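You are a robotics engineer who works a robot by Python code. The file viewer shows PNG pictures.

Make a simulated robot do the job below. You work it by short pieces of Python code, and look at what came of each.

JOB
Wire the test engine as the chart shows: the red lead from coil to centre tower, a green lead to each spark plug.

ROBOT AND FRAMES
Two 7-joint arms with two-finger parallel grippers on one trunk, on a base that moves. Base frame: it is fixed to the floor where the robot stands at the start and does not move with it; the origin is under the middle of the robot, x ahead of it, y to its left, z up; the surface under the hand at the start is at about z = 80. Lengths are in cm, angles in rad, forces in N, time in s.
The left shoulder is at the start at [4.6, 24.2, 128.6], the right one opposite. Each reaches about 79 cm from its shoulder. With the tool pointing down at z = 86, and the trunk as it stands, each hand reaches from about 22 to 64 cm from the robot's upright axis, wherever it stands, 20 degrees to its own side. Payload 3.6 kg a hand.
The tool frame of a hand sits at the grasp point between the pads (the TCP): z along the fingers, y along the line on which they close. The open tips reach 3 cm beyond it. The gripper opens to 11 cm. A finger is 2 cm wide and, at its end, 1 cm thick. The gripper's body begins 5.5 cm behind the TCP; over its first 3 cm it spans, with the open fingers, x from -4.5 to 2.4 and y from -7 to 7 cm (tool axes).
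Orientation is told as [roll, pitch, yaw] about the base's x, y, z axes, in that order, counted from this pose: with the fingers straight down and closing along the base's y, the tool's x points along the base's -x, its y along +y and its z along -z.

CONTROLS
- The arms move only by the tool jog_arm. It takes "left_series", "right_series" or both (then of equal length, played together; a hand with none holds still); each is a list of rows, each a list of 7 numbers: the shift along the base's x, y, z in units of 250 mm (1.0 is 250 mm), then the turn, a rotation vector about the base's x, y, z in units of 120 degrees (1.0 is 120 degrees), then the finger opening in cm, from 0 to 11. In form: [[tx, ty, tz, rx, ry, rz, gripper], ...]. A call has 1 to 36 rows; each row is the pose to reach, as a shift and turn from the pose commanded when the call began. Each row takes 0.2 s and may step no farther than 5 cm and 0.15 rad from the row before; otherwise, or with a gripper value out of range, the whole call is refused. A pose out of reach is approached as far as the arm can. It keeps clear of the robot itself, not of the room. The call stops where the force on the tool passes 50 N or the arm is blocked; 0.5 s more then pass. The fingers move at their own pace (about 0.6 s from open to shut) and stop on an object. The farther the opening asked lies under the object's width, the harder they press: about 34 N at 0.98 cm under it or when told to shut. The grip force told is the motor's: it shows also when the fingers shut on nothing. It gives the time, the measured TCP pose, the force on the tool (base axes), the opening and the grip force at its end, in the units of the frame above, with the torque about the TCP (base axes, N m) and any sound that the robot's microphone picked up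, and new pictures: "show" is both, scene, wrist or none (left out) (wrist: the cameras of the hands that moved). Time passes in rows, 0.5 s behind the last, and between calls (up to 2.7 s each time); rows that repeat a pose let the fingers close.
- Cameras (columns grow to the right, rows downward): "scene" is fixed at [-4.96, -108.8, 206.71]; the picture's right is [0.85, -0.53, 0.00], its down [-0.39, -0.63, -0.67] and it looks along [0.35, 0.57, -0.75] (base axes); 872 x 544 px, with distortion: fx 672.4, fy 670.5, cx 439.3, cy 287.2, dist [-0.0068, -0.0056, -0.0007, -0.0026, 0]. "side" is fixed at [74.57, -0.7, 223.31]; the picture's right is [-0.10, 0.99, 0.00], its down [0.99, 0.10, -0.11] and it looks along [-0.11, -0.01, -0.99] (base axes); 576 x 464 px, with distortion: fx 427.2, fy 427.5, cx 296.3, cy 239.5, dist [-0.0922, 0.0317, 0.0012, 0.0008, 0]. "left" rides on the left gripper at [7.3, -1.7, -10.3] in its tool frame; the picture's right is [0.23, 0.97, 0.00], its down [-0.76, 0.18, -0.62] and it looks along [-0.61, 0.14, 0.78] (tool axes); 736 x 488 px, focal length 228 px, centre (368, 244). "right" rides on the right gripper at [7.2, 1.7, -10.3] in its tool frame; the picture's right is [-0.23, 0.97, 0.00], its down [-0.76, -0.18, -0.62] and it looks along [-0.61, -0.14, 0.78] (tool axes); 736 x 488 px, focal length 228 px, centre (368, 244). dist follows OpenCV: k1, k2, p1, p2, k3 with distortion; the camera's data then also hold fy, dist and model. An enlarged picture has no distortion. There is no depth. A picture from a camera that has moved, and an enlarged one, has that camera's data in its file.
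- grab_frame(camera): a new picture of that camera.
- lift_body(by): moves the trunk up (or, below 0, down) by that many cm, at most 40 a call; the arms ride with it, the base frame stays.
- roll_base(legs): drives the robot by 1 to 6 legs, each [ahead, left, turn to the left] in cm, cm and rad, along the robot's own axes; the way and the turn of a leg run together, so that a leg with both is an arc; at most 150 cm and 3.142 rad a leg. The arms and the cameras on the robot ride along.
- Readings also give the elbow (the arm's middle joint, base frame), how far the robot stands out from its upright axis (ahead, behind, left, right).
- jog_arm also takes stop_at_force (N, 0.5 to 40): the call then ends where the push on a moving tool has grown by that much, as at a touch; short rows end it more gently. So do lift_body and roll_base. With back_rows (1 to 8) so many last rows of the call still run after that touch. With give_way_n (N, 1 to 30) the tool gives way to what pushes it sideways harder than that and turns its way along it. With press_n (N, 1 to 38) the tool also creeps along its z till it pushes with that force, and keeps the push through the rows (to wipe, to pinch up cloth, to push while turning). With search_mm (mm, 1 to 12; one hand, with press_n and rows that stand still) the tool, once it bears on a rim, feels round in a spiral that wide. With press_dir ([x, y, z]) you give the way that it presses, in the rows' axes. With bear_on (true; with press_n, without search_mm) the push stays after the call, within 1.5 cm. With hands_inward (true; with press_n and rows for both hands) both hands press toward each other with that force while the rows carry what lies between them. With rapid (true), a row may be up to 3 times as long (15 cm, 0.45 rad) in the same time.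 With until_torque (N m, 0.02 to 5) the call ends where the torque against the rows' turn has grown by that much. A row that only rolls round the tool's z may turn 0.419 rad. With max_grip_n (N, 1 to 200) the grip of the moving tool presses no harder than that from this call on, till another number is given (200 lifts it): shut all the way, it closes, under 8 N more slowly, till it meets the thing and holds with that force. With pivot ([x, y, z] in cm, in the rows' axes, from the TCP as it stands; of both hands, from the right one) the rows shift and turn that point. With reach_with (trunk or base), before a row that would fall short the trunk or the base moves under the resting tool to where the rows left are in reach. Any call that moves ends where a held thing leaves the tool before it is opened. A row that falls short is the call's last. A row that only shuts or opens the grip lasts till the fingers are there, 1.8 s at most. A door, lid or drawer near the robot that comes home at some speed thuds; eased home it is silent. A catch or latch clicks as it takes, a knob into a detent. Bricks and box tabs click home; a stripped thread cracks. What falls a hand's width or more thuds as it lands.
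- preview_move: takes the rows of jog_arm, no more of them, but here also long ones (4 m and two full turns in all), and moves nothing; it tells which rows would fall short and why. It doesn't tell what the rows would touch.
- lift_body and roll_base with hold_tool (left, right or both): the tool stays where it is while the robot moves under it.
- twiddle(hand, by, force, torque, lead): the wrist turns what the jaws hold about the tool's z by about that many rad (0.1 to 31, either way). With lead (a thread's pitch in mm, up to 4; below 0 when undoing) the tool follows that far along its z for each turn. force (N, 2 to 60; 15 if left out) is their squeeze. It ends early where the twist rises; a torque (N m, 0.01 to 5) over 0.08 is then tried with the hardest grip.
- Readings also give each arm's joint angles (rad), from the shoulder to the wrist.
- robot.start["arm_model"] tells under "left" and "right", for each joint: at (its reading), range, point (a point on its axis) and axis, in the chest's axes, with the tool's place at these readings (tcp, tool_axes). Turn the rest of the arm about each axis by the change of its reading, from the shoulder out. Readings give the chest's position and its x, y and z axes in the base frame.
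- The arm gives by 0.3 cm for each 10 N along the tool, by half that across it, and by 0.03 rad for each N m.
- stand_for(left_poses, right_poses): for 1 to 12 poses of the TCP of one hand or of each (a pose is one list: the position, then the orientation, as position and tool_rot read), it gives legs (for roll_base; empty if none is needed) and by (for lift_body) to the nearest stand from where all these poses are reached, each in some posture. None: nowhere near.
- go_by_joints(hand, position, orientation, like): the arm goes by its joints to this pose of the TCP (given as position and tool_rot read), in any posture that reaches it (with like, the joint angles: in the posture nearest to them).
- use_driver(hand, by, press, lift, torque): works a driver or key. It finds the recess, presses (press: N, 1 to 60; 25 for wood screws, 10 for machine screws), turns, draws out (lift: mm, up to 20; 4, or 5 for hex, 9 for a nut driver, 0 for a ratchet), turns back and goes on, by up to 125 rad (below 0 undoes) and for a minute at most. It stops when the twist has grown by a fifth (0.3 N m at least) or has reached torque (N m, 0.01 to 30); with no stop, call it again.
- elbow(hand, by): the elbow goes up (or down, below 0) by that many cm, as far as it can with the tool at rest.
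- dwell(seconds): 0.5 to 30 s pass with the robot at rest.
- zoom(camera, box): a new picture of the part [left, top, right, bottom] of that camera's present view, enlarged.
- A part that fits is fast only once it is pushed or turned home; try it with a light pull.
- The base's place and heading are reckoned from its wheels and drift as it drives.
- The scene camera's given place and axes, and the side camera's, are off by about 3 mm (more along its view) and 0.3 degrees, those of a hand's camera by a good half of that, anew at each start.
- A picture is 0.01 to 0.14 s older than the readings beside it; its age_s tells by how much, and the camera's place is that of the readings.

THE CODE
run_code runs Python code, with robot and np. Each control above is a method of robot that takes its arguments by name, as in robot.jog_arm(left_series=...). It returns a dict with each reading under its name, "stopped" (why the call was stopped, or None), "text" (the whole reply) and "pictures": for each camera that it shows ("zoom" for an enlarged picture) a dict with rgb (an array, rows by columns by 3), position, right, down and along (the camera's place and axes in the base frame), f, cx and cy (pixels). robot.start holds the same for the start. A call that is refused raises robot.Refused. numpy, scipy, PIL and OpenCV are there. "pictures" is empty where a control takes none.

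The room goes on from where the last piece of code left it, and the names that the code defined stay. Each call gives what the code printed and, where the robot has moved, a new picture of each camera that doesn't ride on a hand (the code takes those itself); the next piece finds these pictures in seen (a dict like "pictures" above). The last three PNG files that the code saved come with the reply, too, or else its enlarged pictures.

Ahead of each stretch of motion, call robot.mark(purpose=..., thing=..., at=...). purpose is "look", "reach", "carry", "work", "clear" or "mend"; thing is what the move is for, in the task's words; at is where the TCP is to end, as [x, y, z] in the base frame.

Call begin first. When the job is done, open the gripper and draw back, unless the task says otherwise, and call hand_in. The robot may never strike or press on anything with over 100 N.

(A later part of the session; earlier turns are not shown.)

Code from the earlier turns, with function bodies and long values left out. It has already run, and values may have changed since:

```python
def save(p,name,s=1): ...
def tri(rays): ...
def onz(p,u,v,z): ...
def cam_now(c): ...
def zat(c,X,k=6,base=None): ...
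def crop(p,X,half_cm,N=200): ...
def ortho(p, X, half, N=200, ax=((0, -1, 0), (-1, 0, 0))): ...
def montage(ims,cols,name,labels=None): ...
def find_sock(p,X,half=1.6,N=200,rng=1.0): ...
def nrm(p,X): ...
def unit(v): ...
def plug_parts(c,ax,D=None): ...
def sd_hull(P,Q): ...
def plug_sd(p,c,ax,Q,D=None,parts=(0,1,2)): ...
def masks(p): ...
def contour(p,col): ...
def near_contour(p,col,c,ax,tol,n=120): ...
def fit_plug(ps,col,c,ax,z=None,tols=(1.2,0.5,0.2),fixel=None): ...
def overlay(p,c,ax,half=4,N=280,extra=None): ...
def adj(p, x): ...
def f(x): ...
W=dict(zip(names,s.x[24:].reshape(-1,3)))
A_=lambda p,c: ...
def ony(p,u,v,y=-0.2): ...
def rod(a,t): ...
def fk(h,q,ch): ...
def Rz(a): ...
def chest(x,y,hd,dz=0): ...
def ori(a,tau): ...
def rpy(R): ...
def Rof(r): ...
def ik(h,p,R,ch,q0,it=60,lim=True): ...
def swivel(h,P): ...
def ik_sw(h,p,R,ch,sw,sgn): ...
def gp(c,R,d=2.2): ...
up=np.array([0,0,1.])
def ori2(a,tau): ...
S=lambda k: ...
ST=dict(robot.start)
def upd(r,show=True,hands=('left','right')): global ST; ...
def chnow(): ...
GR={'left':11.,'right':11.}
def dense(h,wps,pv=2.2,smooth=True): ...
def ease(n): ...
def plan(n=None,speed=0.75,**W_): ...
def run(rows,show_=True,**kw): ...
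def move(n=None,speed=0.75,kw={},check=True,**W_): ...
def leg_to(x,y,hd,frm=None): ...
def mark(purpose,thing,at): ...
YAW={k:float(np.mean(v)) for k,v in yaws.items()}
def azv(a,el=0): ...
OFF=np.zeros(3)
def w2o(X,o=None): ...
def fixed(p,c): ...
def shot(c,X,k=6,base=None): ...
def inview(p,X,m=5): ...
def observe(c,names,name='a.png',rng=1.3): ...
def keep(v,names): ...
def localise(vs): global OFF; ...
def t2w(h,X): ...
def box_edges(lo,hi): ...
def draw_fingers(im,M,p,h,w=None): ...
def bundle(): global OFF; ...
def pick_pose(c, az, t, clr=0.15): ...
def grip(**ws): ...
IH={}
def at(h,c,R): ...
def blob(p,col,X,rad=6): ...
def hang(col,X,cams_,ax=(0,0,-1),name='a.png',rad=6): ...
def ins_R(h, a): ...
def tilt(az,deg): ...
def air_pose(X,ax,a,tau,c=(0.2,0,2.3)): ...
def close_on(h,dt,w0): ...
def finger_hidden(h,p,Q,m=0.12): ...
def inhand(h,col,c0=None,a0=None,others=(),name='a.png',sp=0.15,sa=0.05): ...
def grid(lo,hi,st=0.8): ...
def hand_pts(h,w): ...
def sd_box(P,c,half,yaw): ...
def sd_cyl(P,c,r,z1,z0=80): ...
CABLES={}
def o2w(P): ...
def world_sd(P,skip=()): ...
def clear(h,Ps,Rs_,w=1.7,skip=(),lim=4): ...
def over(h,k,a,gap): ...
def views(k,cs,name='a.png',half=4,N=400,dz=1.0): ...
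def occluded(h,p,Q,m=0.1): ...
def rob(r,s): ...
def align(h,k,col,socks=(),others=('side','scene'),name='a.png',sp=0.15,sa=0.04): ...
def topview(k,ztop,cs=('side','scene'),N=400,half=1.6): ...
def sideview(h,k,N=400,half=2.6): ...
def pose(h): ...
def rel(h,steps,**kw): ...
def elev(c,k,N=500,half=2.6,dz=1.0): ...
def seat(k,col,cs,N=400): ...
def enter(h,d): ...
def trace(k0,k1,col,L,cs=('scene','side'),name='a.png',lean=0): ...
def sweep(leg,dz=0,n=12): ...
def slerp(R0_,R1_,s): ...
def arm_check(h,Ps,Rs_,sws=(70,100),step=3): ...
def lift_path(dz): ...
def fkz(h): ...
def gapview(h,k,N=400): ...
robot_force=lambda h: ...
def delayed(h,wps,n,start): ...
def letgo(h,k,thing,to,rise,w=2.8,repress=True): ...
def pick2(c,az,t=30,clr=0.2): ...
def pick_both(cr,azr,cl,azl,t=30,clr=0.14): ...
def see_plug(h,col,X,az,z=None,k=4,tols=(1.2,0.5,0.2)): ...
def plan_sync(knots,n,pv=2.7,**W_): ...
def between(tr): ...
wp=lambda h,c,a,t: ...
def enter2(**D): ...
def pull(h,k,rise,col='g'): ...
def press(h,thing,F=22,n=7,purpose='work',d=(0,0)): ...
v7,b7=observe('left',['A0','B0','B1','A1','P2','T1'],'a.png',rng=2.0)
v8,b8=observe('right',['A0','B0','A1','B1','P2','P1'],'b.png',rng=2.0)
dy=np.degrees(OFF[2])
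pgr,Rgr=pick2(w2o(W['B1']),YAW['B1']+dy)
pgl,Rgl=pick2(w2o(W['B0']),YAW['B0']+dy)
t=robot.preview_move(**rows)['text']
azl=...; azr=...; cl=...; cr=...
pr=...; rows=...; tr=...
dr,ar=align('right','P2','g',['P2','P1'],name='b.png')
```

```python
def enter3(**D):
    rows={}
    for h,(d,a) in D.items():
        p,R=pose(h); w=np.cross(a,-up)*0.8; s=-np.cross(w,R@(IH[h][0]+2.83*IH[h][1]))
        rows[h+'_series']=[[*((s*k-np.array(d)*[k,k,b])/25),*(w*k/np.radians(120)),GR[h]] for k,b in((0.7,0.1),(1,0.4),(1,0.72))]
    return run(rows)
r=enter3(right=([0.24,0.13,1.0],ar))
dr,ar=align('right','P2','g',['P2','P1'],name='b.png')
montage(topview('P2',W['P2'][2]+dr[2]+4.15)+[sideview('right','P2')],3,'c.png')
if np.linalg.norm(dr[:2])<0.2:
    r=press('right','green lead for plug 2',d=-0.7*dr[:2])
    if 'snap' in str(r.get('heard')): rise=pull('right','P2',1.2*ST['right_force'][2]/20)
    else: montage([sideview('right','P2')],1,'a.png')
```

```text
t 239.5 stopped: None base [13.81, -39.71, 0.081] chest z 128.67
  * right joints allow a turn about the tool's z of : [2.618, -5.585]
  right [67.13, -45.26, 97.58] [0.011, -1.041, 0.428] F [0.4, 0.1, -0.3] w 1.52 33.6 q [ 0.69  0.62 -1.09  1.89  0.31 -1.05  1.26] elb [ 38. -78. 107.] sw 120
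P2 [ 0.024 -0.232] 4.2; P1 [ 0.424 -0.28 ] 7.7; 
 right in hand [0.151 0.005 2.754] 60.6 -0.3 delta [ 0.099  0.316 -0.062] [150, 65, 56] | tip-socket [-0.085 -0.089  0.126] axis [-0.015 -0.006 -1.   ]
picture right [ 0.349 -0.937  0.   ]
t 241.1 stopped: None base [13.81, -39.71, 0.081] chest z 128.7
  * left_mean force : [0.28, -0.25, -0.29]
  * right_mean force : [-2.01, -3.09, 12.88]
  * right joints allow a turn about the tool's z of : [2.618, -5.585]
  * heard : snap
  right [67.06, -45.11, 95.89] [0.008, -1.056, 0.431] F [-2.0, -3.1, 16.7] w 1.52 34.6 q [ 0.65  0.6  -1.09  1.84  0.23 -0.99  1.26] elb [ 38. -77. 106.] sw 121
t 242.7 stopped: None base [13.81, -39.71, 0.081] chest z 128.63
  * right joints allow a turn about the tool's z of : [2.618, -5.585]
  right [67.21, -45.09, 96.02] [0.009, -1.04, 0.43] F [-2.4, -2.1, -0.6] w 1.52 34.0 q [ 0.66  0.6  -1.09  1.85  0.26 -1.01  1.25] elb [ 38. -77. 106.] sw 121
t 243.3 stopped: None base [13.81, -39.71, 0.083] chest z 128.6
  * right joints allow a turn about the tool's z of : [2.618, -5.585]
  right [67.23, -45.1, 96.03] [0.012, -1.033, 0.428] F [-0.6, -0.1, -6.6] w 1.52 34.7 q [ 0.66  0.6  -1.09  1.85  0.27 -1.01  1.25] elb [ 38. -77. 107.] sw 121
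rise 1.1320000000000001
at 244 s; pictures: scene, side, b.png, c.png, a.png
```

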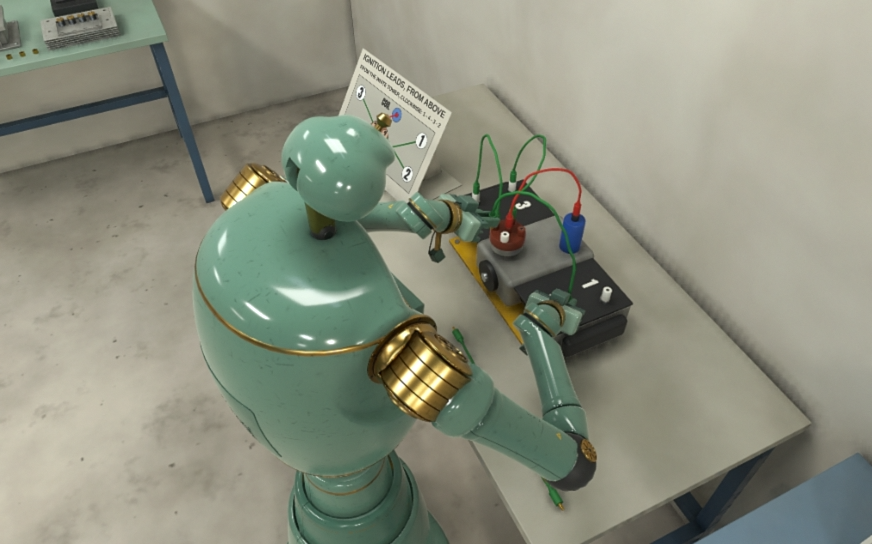

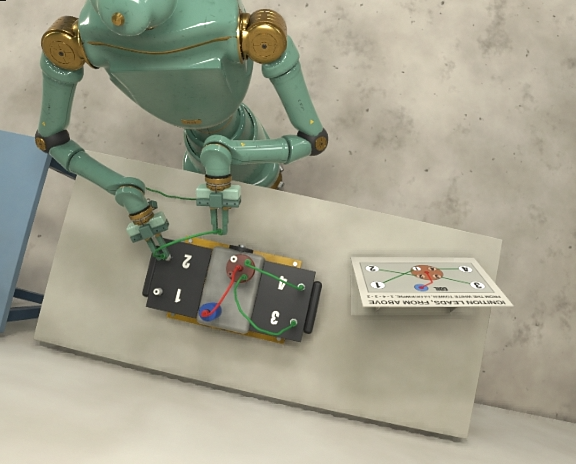

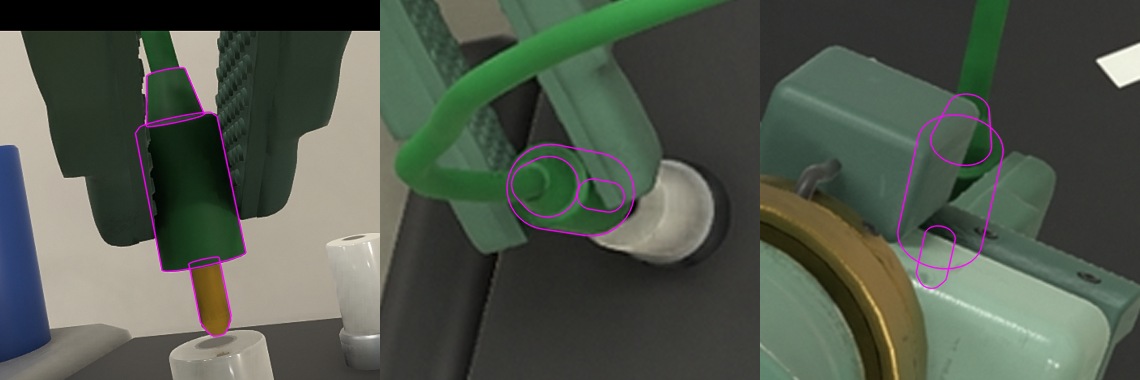

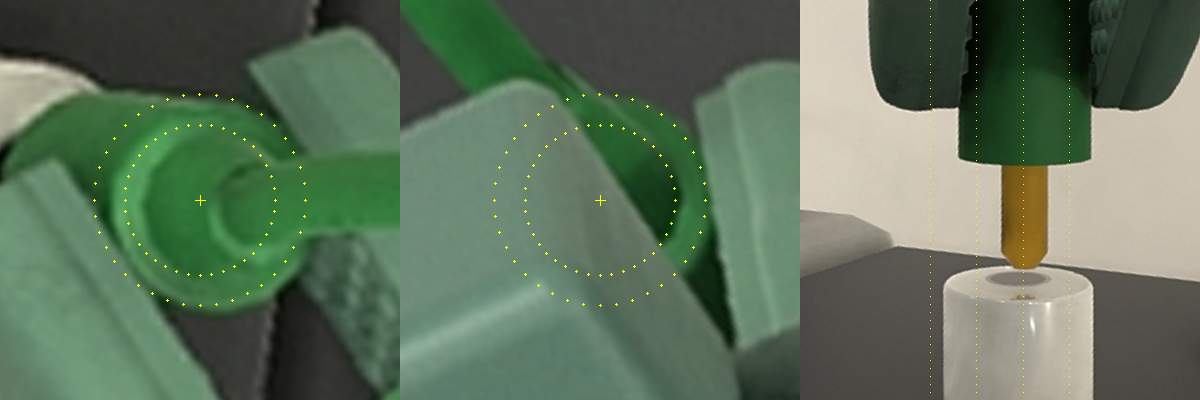

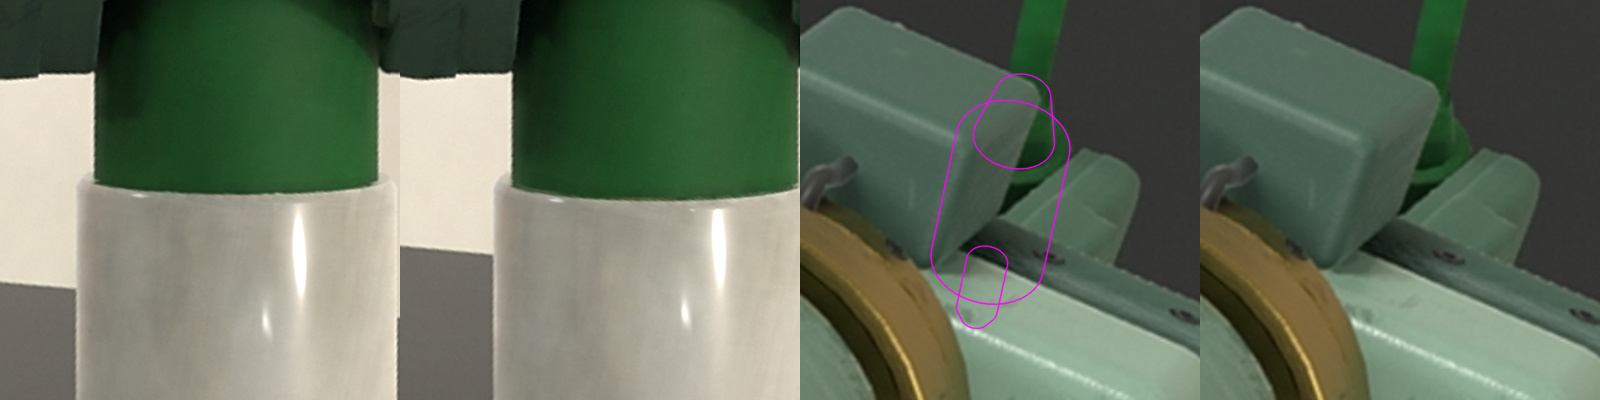

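```python
pgr,Rgr=pick2(w2o(W['A1'])+[-0.3,-0.2,0],YAW['A1']+dy)
letgo('right','P2','green lead for plug 2',pgr+[0,0,4],rise,repress=False)
p,R=pose('right'); pl,Rl=over('left','T2',-146,1.0); pl=pl+azv(-52)*0.15+[0.15,0,0]
rows,tr=plan(right=[(p-R[:,2]*6,R,3.6),(np.array([50,-62,97.]),slerp(R,Rgr,0.5)),(pgr+[0,0,4],Rgr)],n=27)
rows['left_series'],tl=delayed('left',[(pl+[-0.5,-1.8,4],Rl),(pl,Rl)],27,10)
print(robot.preview_move(**rows)['text']); clear('right',*tr['right'],w=3.6); clear('left',*tl); clear('left',[pl-2.4*up],[Rl]); arm_check('left',*tl,sws=(110,140),step=5)
p2,R2=pose('left'); between({'right':tr['right'],'left':(np.vstack([[p2]*10,tl[0]]),np.concatenate([[R2]*10,tl[1]]))})
```

```text
t 245.0 stopped: None base [13.81, -39.71, 0.081] chest z 128.61
  * left_mean force : [0.1, -0.04, -0.35]
  * right_mean force : [-0.87, -0.17, -1.24]
  * right joints allow a turn about the tool's z of : [2.618, -5.585]
  right [67.09, -45.06, 96.04] [0.009, -1.046, 0.432] F [1.0, 1.0, 0.0] w 2.83 0.0 q [ 0.66  0.6  -1.09  1.85  0.25 -1.    1.25] elb [ 38. -77. 107.] sw 121
picture right [ 0.34 -0.94  0.  ]
every row is in reach
right clearance [('fing-P2', 0.8)]
left clearance [('fing-TC', 0.8), ('fing-cableR', 1.2), ('fing-T3', 2.3), ('fing-cable3', 2.5), ('fing-T2', 2.9), ('fing-T1', 3.9), ('fing-T4', 4.0)]
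left clearance [('fing-T2', 0.5), ('fing-TC', 0.8), ('fing-cableR', 1.6), ('fing-T1', 1.9), ('fing-T3', 2.0), ('fing-cap', 2.2), ('fing-cable3', 2.9), ('fing-T4', 3.8)]
left sw 110 [[2.3, 0.8, -2.0, 2.0], [2.0, 0.8, -2.2, 2.3], [1.6, 0.9, -2.2, 2.4], [1.5, 0.7, -2.1, 2.4]] []
left sw 140 [[2.3, 0.5, -2.0, 1.5], [2.0, 0.5, -2.1, 1.8], [1.6, 0.4, -2.1, 2.0], [1.5, 0.3, -2.0, 2.0]] []
hand gap min 14.4 cable need [30.5, 30.3, 30.0, 31.6, 34.5, 37.8, 41.6, 45.8, 50.2, 55.0, 59.8, 63.3, 64.7, 64.9]
at 247 s; pictures: scene, side, c.png
```

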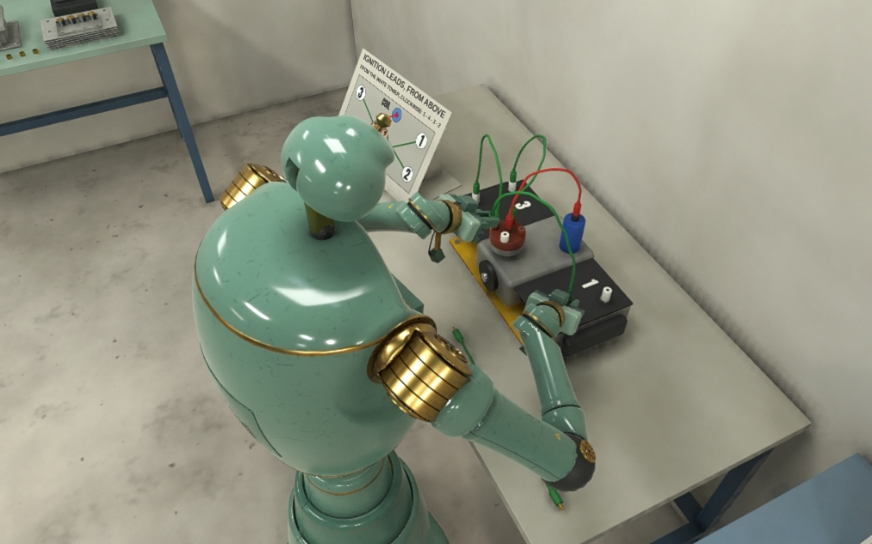

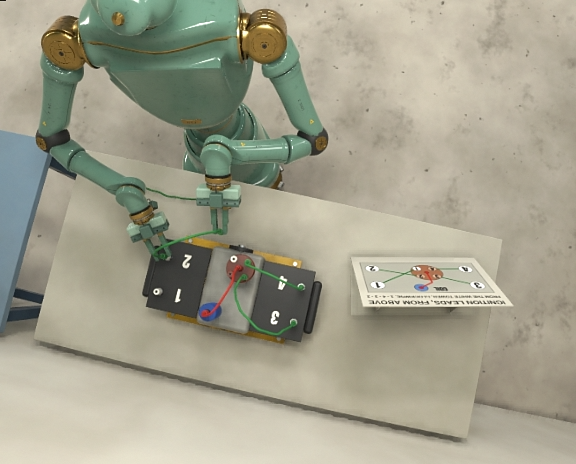

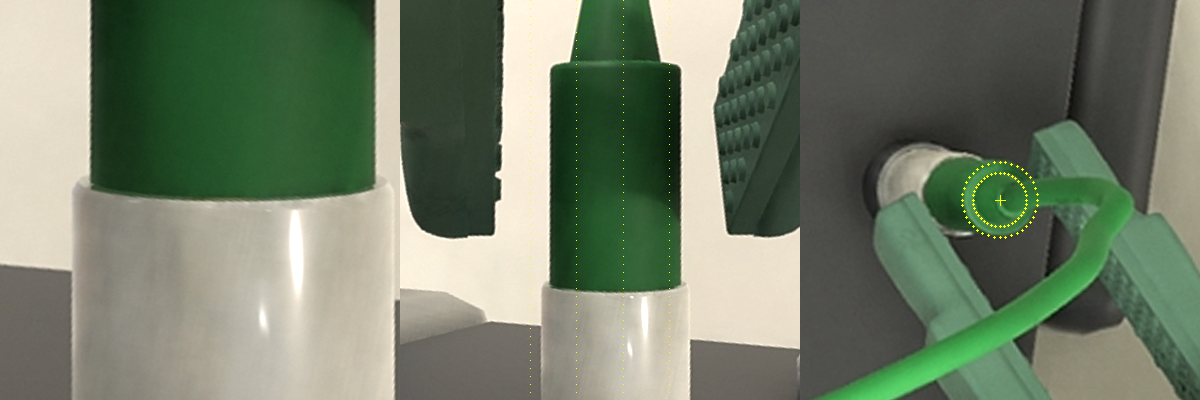

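```python
mark('carry','green lead for plug 2',pl)
r=run(rows)
dl,al=align('left','T2','g',['T2','T1'],name='b.png',sp=0.1,sa=0.03)
montage(topview('T2',W['T2'][2]+dl[2]+4.15)+[sideview('left','T2')],3,'a.png')
montage([crop(shot(c,w2o([72,-30,105]),4),w2o([72,-30,105]),17,600)[0] for c in ('scene','side')],2,'c.png')
```

```text
t 252.5 stopped: None base [13.81, -39.71, 0.081] chest z 128.6
  * left joints allow a turn about the tool's z of : [5.76, -1.571]
  * right joints allow a turn about the tool's z of : [2.269, -3.491]
  right [43.09, -72.26, 87.26] [-0.007, 0.524, 1.411] F [0.0, -0.2, 0.1] w 3.44 0.1 q [ 0.79  1.05 -1.5   2.12  1.52 -2.19  0.63] elb [ 34. -88. 115.] sw 89
  left [71.18, -24.02, 102.93] [-0.002, -1.078, 0.592] F [0.0, -0.3, -0.1] w 1.52 33.9 q [ 0.81  0.11 -0.96  1.5   0.26 -2.    1.96] elb [ 38. -12. 106.] sw 141
T2 [ 0.056 -0.248] 5.2; T1 [ 0.088 -0.248] 16.0; 
 left in hand [0.124 0.077 2.813] 60.5 0.5 delta [-0.145  0.165  0.03 ] [150, 70, 20] | tip-socket [0.186 0.058 1.006] axis [ 0.014  0.019 -1.   ]
picture right [ 0.666 -0.746  0.   ]
at 253 s; pictures: scene, side, b.png, a.png, c.png
```

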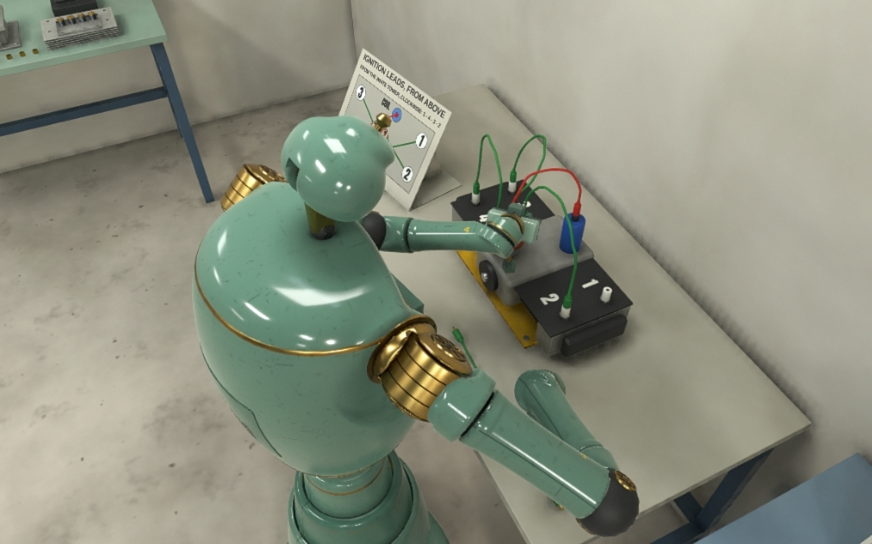

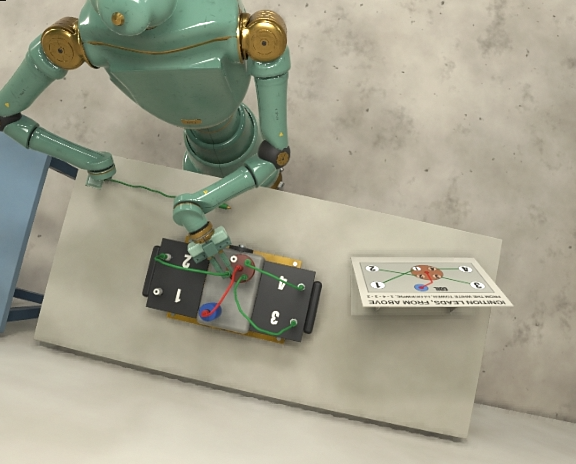

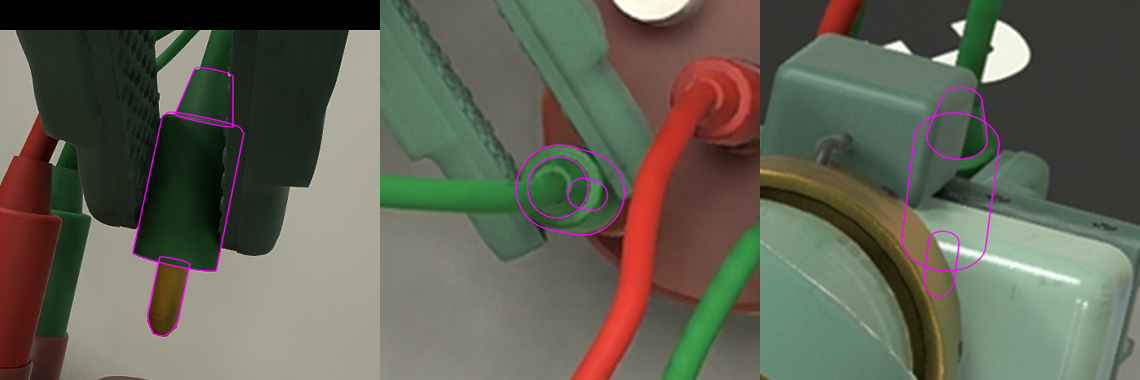

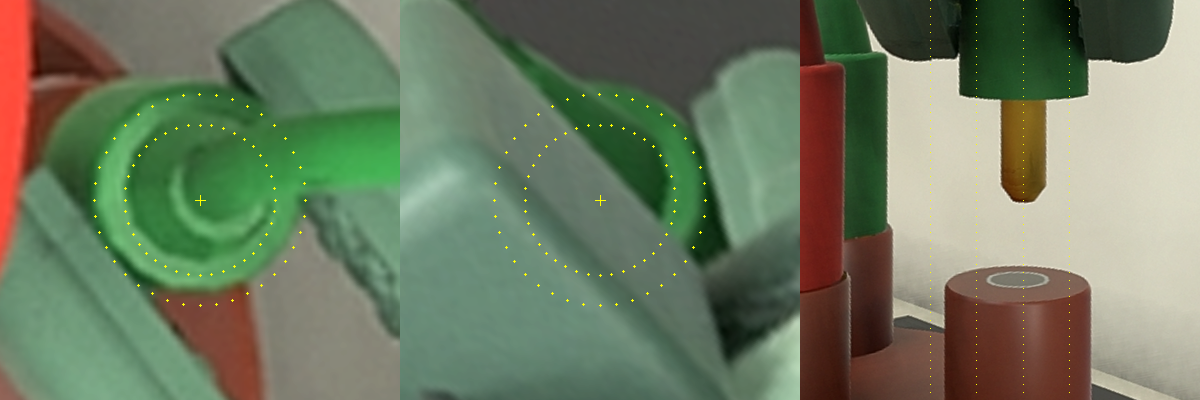

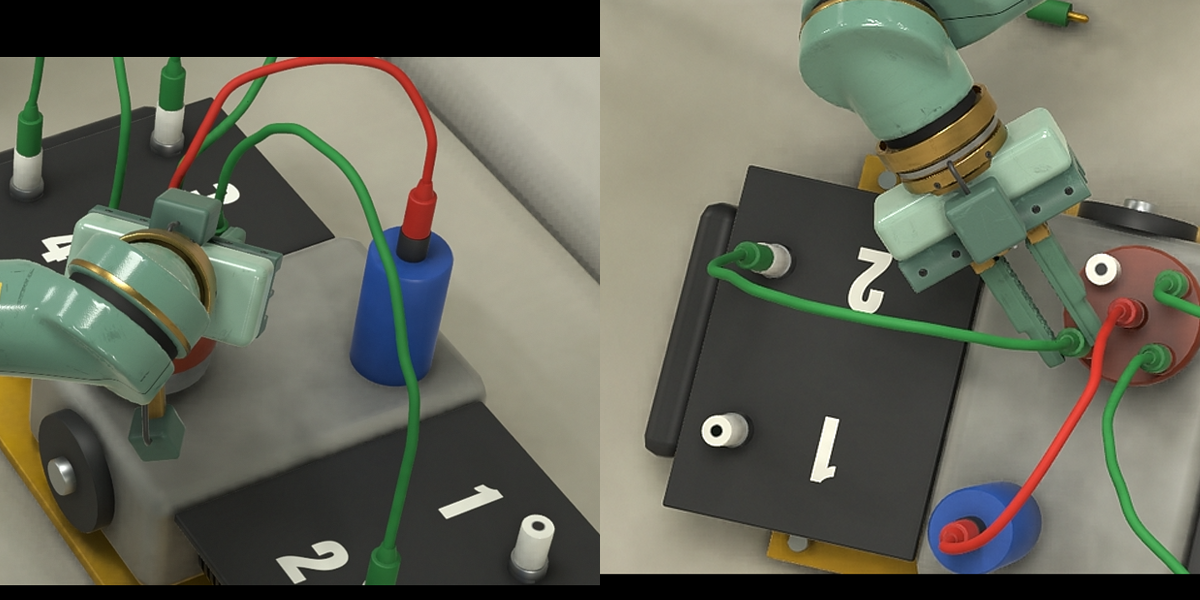

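```python
r=enter3(left=([0.16,0.04,1.0],al))
dl,al=align('left','T2','g',['T2','T1'],name='b.png',sp=0.1,sa=0.03)
montage(topview('T2',W['T2'][2]+dl[2]+4.15)+[sideview('left','T2')],3,'c.png')
if np.linalg.norm(dl[:2])<0.2:
    r=press('left','green lead for plug 2',d=-0.7*dl[:2])
    if 'snap' in str(r.get('heard')): rise=pull('left','T2',1.25*ST['left_force'][2]/20)
    else: montage([sideview('left','T2')],1,'a.png')
```

```text
t 253.8 stopped: None base [13.81, -39.71, 0.081] chest z 128.6
  * left joints allow a turn about the tool's z of : [5.76, -1.571]
  left [70.95, -24.09, 102.26] [-0.016, -1.055, 0.605] F [0.3, 0.0, -0.1] w 1.52 33.8 q [ 0.8   0.1  -0.96  1.5   0.26 -1.99  1.96] elb [ 38. -12. 107.] sw 141
T2 [0.728 0.28 ] 5.3; T1 [-0.056 -0.472] 16.5; 
 left in hand [0.128 0.073 2.804] 60.2 0.5 delta [-0.138  0.18   0.09 ] [150, 72, 25] | tip-socket [ 0.036 -0.125  0.171] axis [ 0.003  0.003 -1.   ]
picture right [ 0.668 -0.744  0.   ]
t 255.5 stopped: None base [13.81, -39.71, 0.081] chest z 128.74
  * left_mean force : [-0.57, 1.01, 12.89]
  * right_mean force : [-0.17, 0.0, -0.06]
  * left joints allow a turn about the tool's z of : [5.76, -1.396]
  * heard : snap
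  left [70.9, -24.01, 100.6] [-0.022, -1.073, 0.612] F [0.5, 1.5, 17.4] w 1.53 33.8 q [ 0.79  0.11 -0.98  1.45  0.21 -1.93  1.98] elb [ 38. -12. 106.] sw 140
t 256.5 stopped: None base [13.81, -39.71, 0.081] chest z 128.6
  * left joints allow a turn about the tool's z of : [5.76, -1.396]
  left [71.06, -24.01, 100.56] [-0.015, -1.053, 0.607] F [-0.9, 1.4, -6.2] w 1.53 34.4 q [ 0.78  0.1  -0.96  1.47  0.23 -1.95  1.97] elb [ 38. -13. 106.] sw 141
rise 1.0875
at 257 s; pictures: scene, side, b.png, c.png, a.png
```

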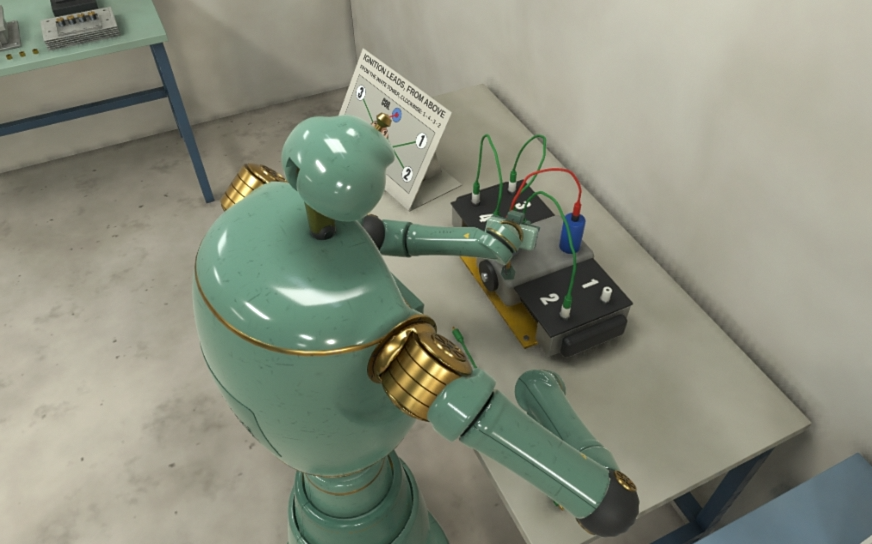

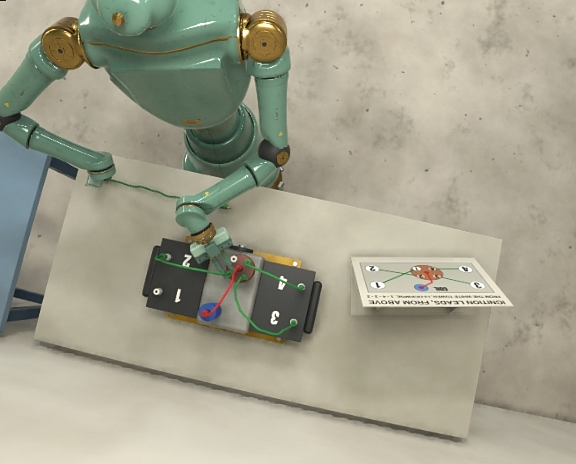

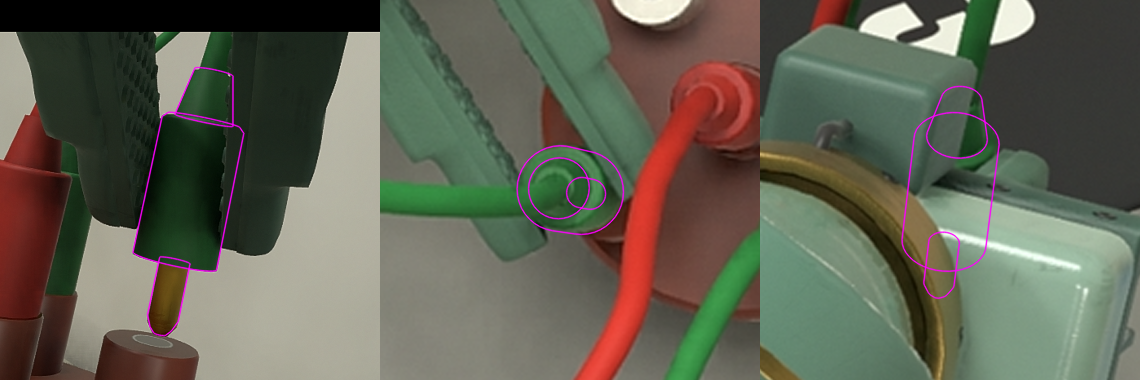

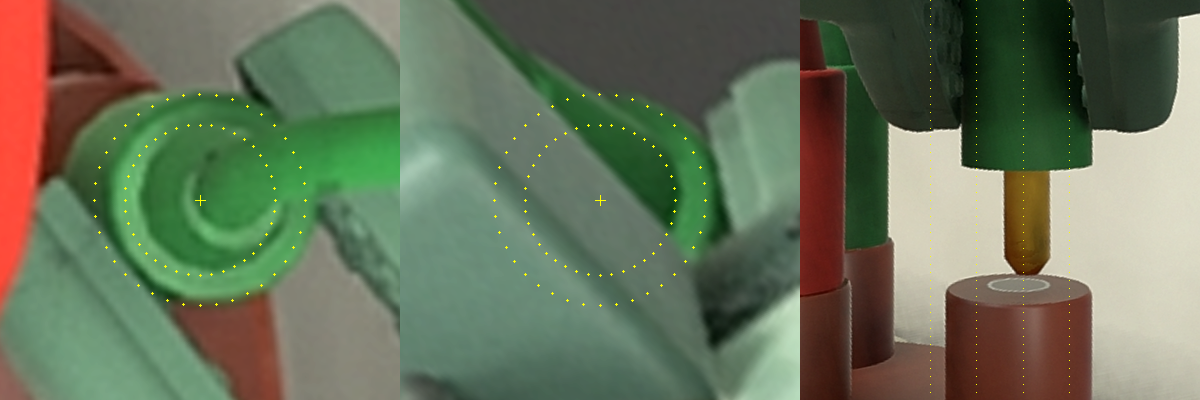

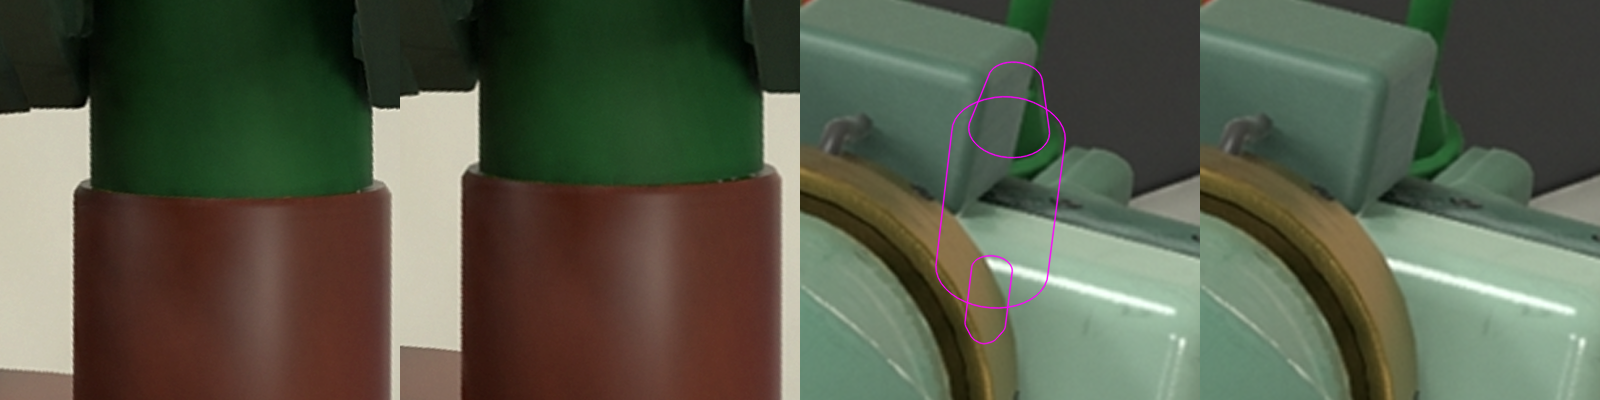

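```python
pgl,Rgl=pick2(w2o(W['A0'])+[0.16,-0.24,0],YAW['A0']+dy)
letgo('left','T2','green lead for plug 2',pgl+[0,0,4],rise,w=2.15,repress=False)
p,R=pose('left'); back=unit(np.r_[-R[:2,2],0]); Rm=ori(185,45)
rows,tr=plan(left=[(p+back*4+[0,0,1.0],R,2.15),(np.array([60,-29,104.]),Rm,3.6)])
t=robot.preview_move(**rows)['text']; print(t); clear('left',*tr['left'],w=2.15)
if t.startswith('every'):
    r=run(rows)
    mark('reach','green lead for plug 1',pgl)
    r=upd(robot.elbow(hand='left',by=19),hands=('left',))
    p,R=pose('left')
    r=move(left=[(np.array([52,-30,97.]),slerp(R,Rgl,0.65),3.6),(pgl+[0,0,3.5],Rgl)],speed=0.85)
    CABLES['2']=trace('T2','P2','g',40,('scene','side'),name='b.png')
    cr,azr,im1=see_plug('right','g',w2o(W['A1']),YAW['A1']+dy)
    cl,azl,im2=see_plug('left','g',w2o(W['A0']),YAW['A0']+dy); print(cr-w2o(W['A1']),cl-w2o(W['A0']))
    montage([im1,im2],2,'a.png')
```

```text
t 257.5 stopped: None base [13.81, -39.71, 0.081] chest z 128.63
  * left_mean force : [-0.05, 0.54, -1.27]
  * right_mean force : [-0.12, -0.04, -0.05]
  * left joints allow a turn about the tool's z of : [5.76, -1.396]
  left [70.93, -24.14, 100.76] [-0.031, -1.054, 0.621] F [0.5, -0.2, 0.0] w 2.15 0.0 q [ 0.78  0.1  -0.96  1.47  0.22 -1.95  1.97] elb [ 37. -12. 106.] sw 141
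picture right [ 0.67  -0.743  0.   ]
every row is in reach
left clearance [('fing-T2', -0.2), ('fing-TC', 0.6), ('fing-T1', 1.3), ('fing-cableR', 1.5), ('fing-T3', 2.3), ('fing-cap', 2.3), ('fing-cable3', 3.2), ('fing-T4', 3.8)]
t 259.7 stopped: None base [13.81, -39.71, 0.081] chest z 128.67
  * left joints allow a turn about the tool's z of : [5.76, -1.396]
  left [59.92, -29.13, 103.87] [0.008, -0.79, 0.084] F [0.2, -0.2, 0.6] w 3.45 0.1 q [ 0.6   0.21 -0.86  2.07  0.69 -2.17  1.62] elb [ 33.  -9. 103.] sw 148
t 261.3 stopped: None base [13.81, -39.71, 0.081] chest z 128.64
  left [59.97, -29.09, 103.91] [0.009, -0.791, 0.076] F [0.8, 0.0, 0.6] w 3.45 0.0 q [ 1.42  0.45 -1.73  2.07  1.08 -1.88  2.31] elb [ 44.  -1. 122.] sw 92
t 266.3 stopped: None base [13.81, -39.71, 0.081] chest z 128.64
  * left joints allow a turn about the tool's z of : [3.665, -2.618]
  left [49.64, -31.34, 86.99] [0.0, 0.53, -1.72] F [0.4, -0.1, -0.4] w 3.45 0.0 q [ 1.3  -0.01 -2.02  1.48  1.82 -2.01  0.52] elb [ 45. -16. 117.] sw 84
[[73.2, -20.5, 101.6], [73.5, -21.2, 106.6], [73.5, -23.7, 110.8], [73.1, -28.0, 113.2], [72.4, -32.9, 112.9], [71.6, -37.1, 110.4], [71.1, -40.1, 106.5], [70.6, -41.6, 101.8], [70.0, -42.0, 96.8]]
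right plug [ 42.914 -73.67   80.83 ] -99.1 0.006
left plug [ 50.168 -29.846  80.837] 80.7 0.007
[-0.237 -0.104 -0.   ] [ 0.136 -0.107 -0.   ]
at 266 s; pictures: scene, side, c.png, b.png, a.png
```

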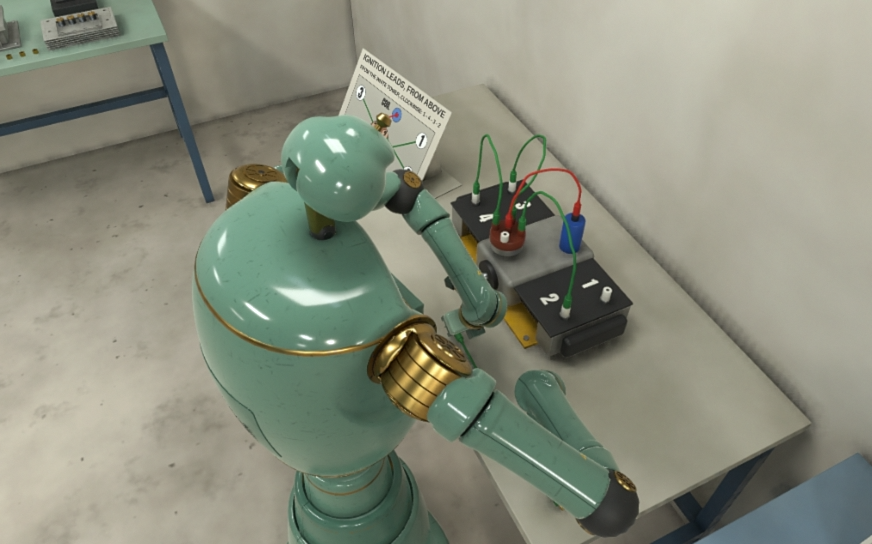

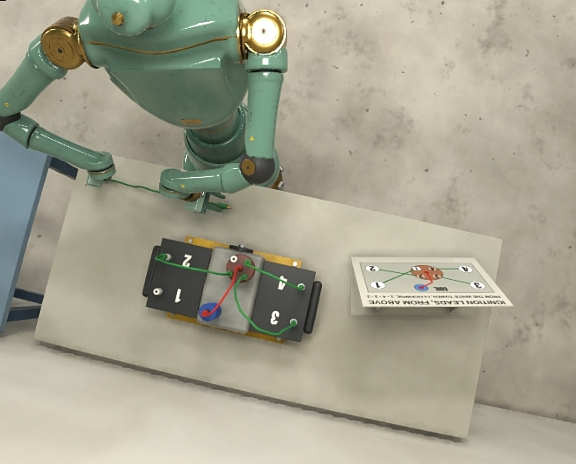

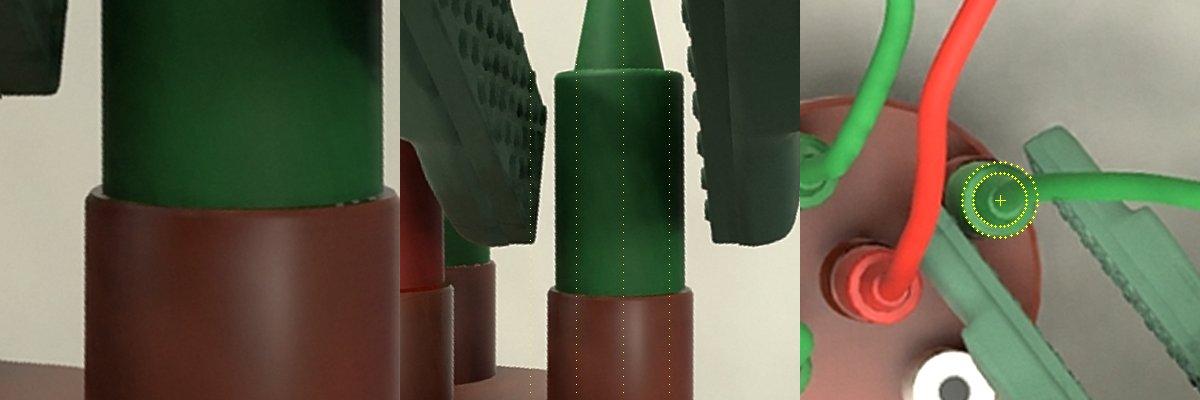

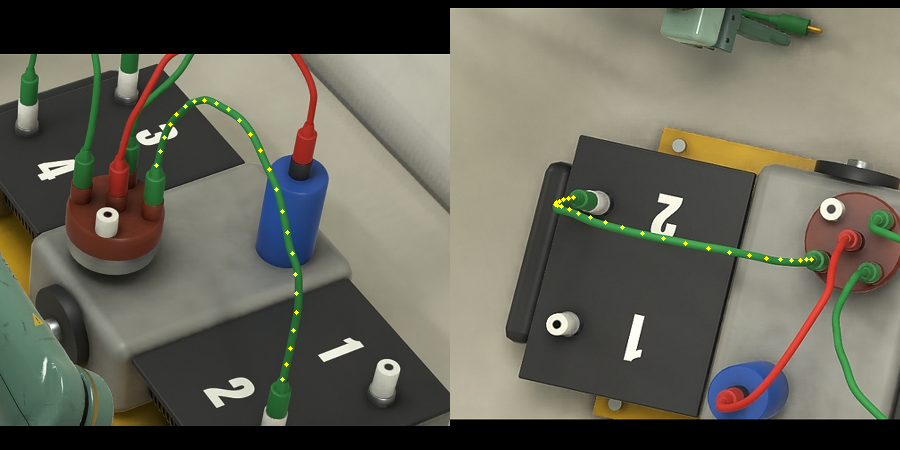

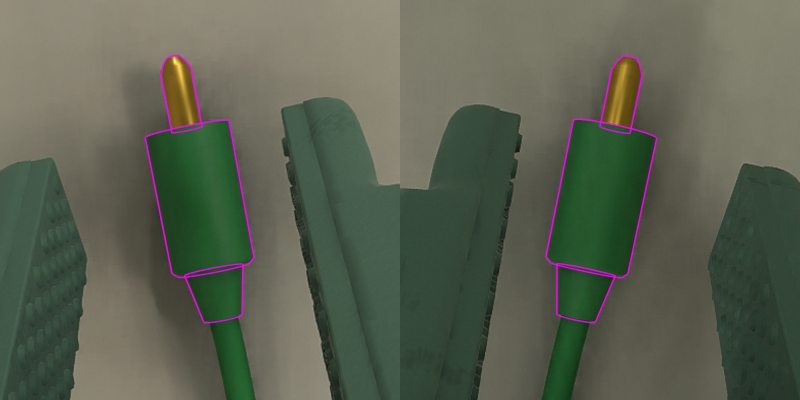

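```python
pick_both(cr+[0,0,0.1],azr,cl-[0,0,0.05],azl)
if GR['left']==0:
    for h in IH: IH[h]=(IH[h][0],unit(IH[h][1]*[1,0,1]))
    pr,Rr=over('right','P1',-122,0.9); pl,Rl=over('left','T1',188,1.0); pr-=[0.15,0.2,0]
    rows,tr=plan_sync([0.2,0.52,0.8,0.93,1],36,left=[wp('left',[49,-31,89],86,0),wp('left',[54,-28,105],135,38),wp('left',[64.5,-25,110],178,58),(pl+[-1,-0.7,3],Rl),(pl,Rl)],
      right=[wp('right',[45,-68,89],-102,0),wp('right',[60,-58,103],-115,38),wp('right',[77,-49,107],-120,58),(pr+[0,-0.7,3],Rr),(pr,Rr)])
    print(robot.preview_move(**rows)['text']); between(tr)
    for h in tr: clear(h,*tr[h]); arm_check(h,*tr[h],sws=(80,115),step=6)
    clear('right',[pr-2.3*up],[Rr],w=2.8); clear('left',[pl-2.4*up],[Rl],w=2.4)
```

```text
t 268.6 stopped: None base [13.81, -39.71, 0.081] chest z 128.65
  * left joints allow a turn about the tool's z of : [3.316, -2.618]
  * right joints allow a turn about the tool's z of : [2.443, -3.491]
  right [43.04, -72.29, 83.55] [0.002, 0.521, 1.417] F [-0.7, 0.1, 0.2] w 3.44 0.1 q [ 0.73  0.99 -1.51  2.    1.4  -2.08  0.55] elb [ 35. -86. 113.] sw 89
  left [50.09, -31.15, 83.05] [0.003, 0.52, -1.734] F [-0.1, 0.3, 1.2] w 3.45 0.1 q [ 1.21 -0.02 -2.03  1.37  1.69 -1.94  0.43] elb [ 44. -16. 114.] sw 86
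right plug [ 42.867 -73.782  80.929] -99.1 0.014
in tool [-0.017 -0.069  2.93 ] want [0.013 0.    2.765]
left plug [ 50.174 -29.805  80.786] 80.8 0.005
in tool [ 0.033 -0.032  2.774] want [0.013 0.    2.765]
t 269.4 stopped: None base [13.81, -39.71, 0.081] chest z 128.64
  * left_mean force : [-0.4, 0.29, 0.64]
  * right_mean force : [0.15, 0.29, 0.16]
  * left joints allow a turn about the tool's z of : [3.316, -2.618]
  * right joints allow a turn about the tool's z of : [2.443, -3.491]
  right [43.08, -72.27, 83.5] [0.006, 0.53, 1.417] F [0.8, -0.2, -0.9] w 1.53 33.7 q [ 0.73  0.99 -1.51  1.99  1.41 -2.09  0.55] elb [ 34. -86. 113.] sw 89
  left [50.02, -31.21, 83.1] [0.001, 0.52, -1.734] F [-1.7, 0.0, 0.7] w 1.55 34.3 q [ 1.21 -0.02 -2.03  1.37  1.7  -1.94  0.43] elb [ 44. -16. 114.] sw 86
right in hand [-0.022  0.03   2.956] angle 59.6 side 0.2 tip [2.42  0.038 4.386] shift [0. 0. 0.] [150]
left in hand [0.061 0.07  2.78 ] angle 59.9 side -0.4 tip [2.51  0.052 4.199] shift [0. 0. 0.] [150]
left max step 2.09 0.133
right max step 2.67 0.1
every row is in reach
hand gap min 10.2 cable need [39.8, 39.5, 38.6, 37.1, 35.2, 33.6, 33.0, 32.7, 33.0, 33.3, 33.1, 33.0, 33.0, 33.1, 33.2, 33.0, 32.9, 32.8]
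left clearance [('fing-table', 0.1), ('fing-TC', 1.6), ('fing-cableR', 1.8), ('fing-T4', 2.1), ('fing-cable4', 2.3), ('fing-T1', 2.9), ('fing-T2', 3.1), ('fing-cable2', 3.4)]
left sw 80 [[1.5, 1.7, -1.7, 0.4], [2.0, 1.6, -1.3, 0.4], [2.3, 1.2, -1.0, 1.0], [2.3, 0.9, -1.5, 2.0], [2.0, 0.8, -1.7, 2.4], [2.0, 0.7, -1.6, 2.4]] []
left sw 115 [[1.5, 1.6, -2.3, 0.4], [2.0, 1.6, -1.9, 0.4], [2.3, 1.4, -1.6, 0.9], [2.3, 0.9, -1.8, 1.6], [2.0, 0.6, -1.8, 1.9], [2.0, 0.5, -1.7, 1.8]] []
right clearance [('fing-table', 0.3), ('fing-P1', 2.8)]
right sw 80 [[2.1, 1.4, -1.8, 0.5], [2.3, 1.5, -1.3, 0.2], [2.1, 1.8, -0.8, -0.1], [1.6, 2.2, -0.5, -0.5], [1.2, 2.6, -0.4, -1.1], [1.1, 2.7, -0.4, -1.2]] []
right sw 115 [[2.1, 1.4, -2.4, 0.4], [2.3, 1.6, -2.0, 0.2], [2.1, 1.8, -1.5, 0.1], [1.6, 1.8, -1.0, -0.2], [1.2, 1.9, -0.7, -0.6], [1.1, 1.9, -0.7, -0.7]] []
right clearance [('fing-P1', 0.9)]
left clearance [('fing-T1', 0.6), ('fing-TC', 1.2), ('fing-T4', 1.4), ('fing-cap', 2.2), ('fing-cableR', 2.3), ('fing-cable4', 2.4), ('fing-T2', 2.8), ('fing-cable2', 3.6)]
at 269 s; pictures: scene, side, a.png, b.png
```

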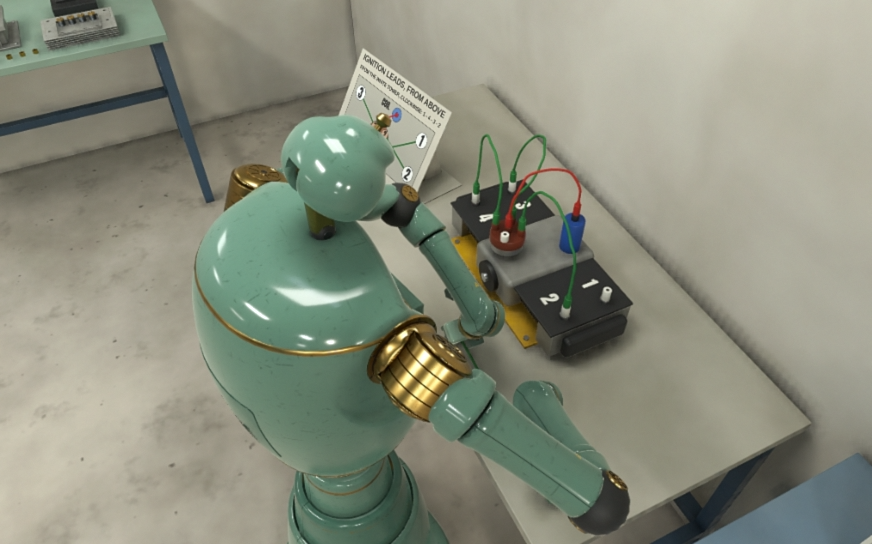

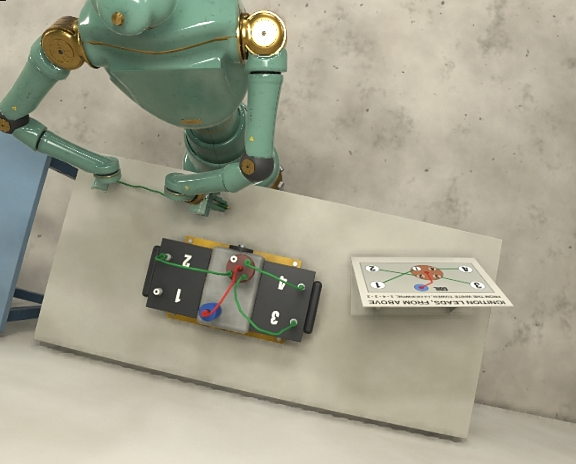

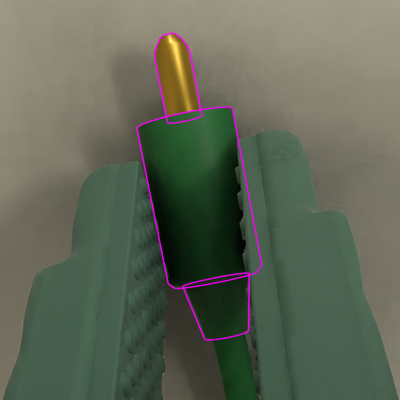

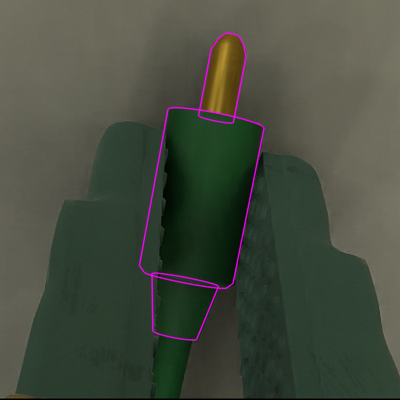

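```python
mark('carry','green lead for plug 1',pr)
r=run(rows)
dr,ar=align('right','P1','g',['P1'],name='b.png',sp=0.1,sa=0.04)
dl,al=align('left','T1','g',['T1'],name='c.png',sp=0.1,sa=0.04)
montage(topview('P1',W['P1'][2]+dr[2]+4.15)+[sideview('right','P1')]+topview('T1',W['T1'][2]+dl[2]+4.15)+[sideview('left','T1')],3,'a.png')
```

```text
t 276.9 stopped: None base [13.81, -39.71, 0.081] chest z 128.63
  * left joints allow a turn about the tool's z of : [5.76, -2.269]
  * right joints allow a turn about the tool's z of : [4.189, -2.269]
  left [66.09, -22.33, 102.98] [0.006, -1.043, 0.137] F [0.4, 0.1, 0.0] w 1.56 34.5 q [ 1.08  0.59 -1.43  1.96  0.55 -1.7   1.99] elb [ 38.   2. 114.] sw 106
  right [78.82, -47.88, 98.34] [0.007, -1.041, 1.002] F [0.5, 0.2, -0.7] w 1.53 34.1 q [ 0.91  0.49 -0.88  1.13  1.81 -0.79 -0.65] elb [ 44. -74. 111.] sw 123
P1 [-0.152 -0.312] 9.8; 
 right in hand [-0.084  0.028  3.071] 59.3 -0.3 delta [0.112 0.254 0.017] [150, 82, 113] | tip-socket [0.123 0.052 0.89 ] axis [ 0.005  0.004 -1.   ]
T1 [0.728 0.44 ] 5.4; 
 left in hand [0.09  0.07  2.762] 60.2 -0.1 delta [-0.2    0.287  0.122] [150, 54, 98] | tip-socket [-0.17   0.182  1.118] axis [-0.007  0.001 -1.   ]
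picture right [ 0.795 -0.607  0.   ]
picture right [ 0.265 -0.964  0.   ]
at 277 s; pictures: scene, side, b.png, c.png, a.png
```

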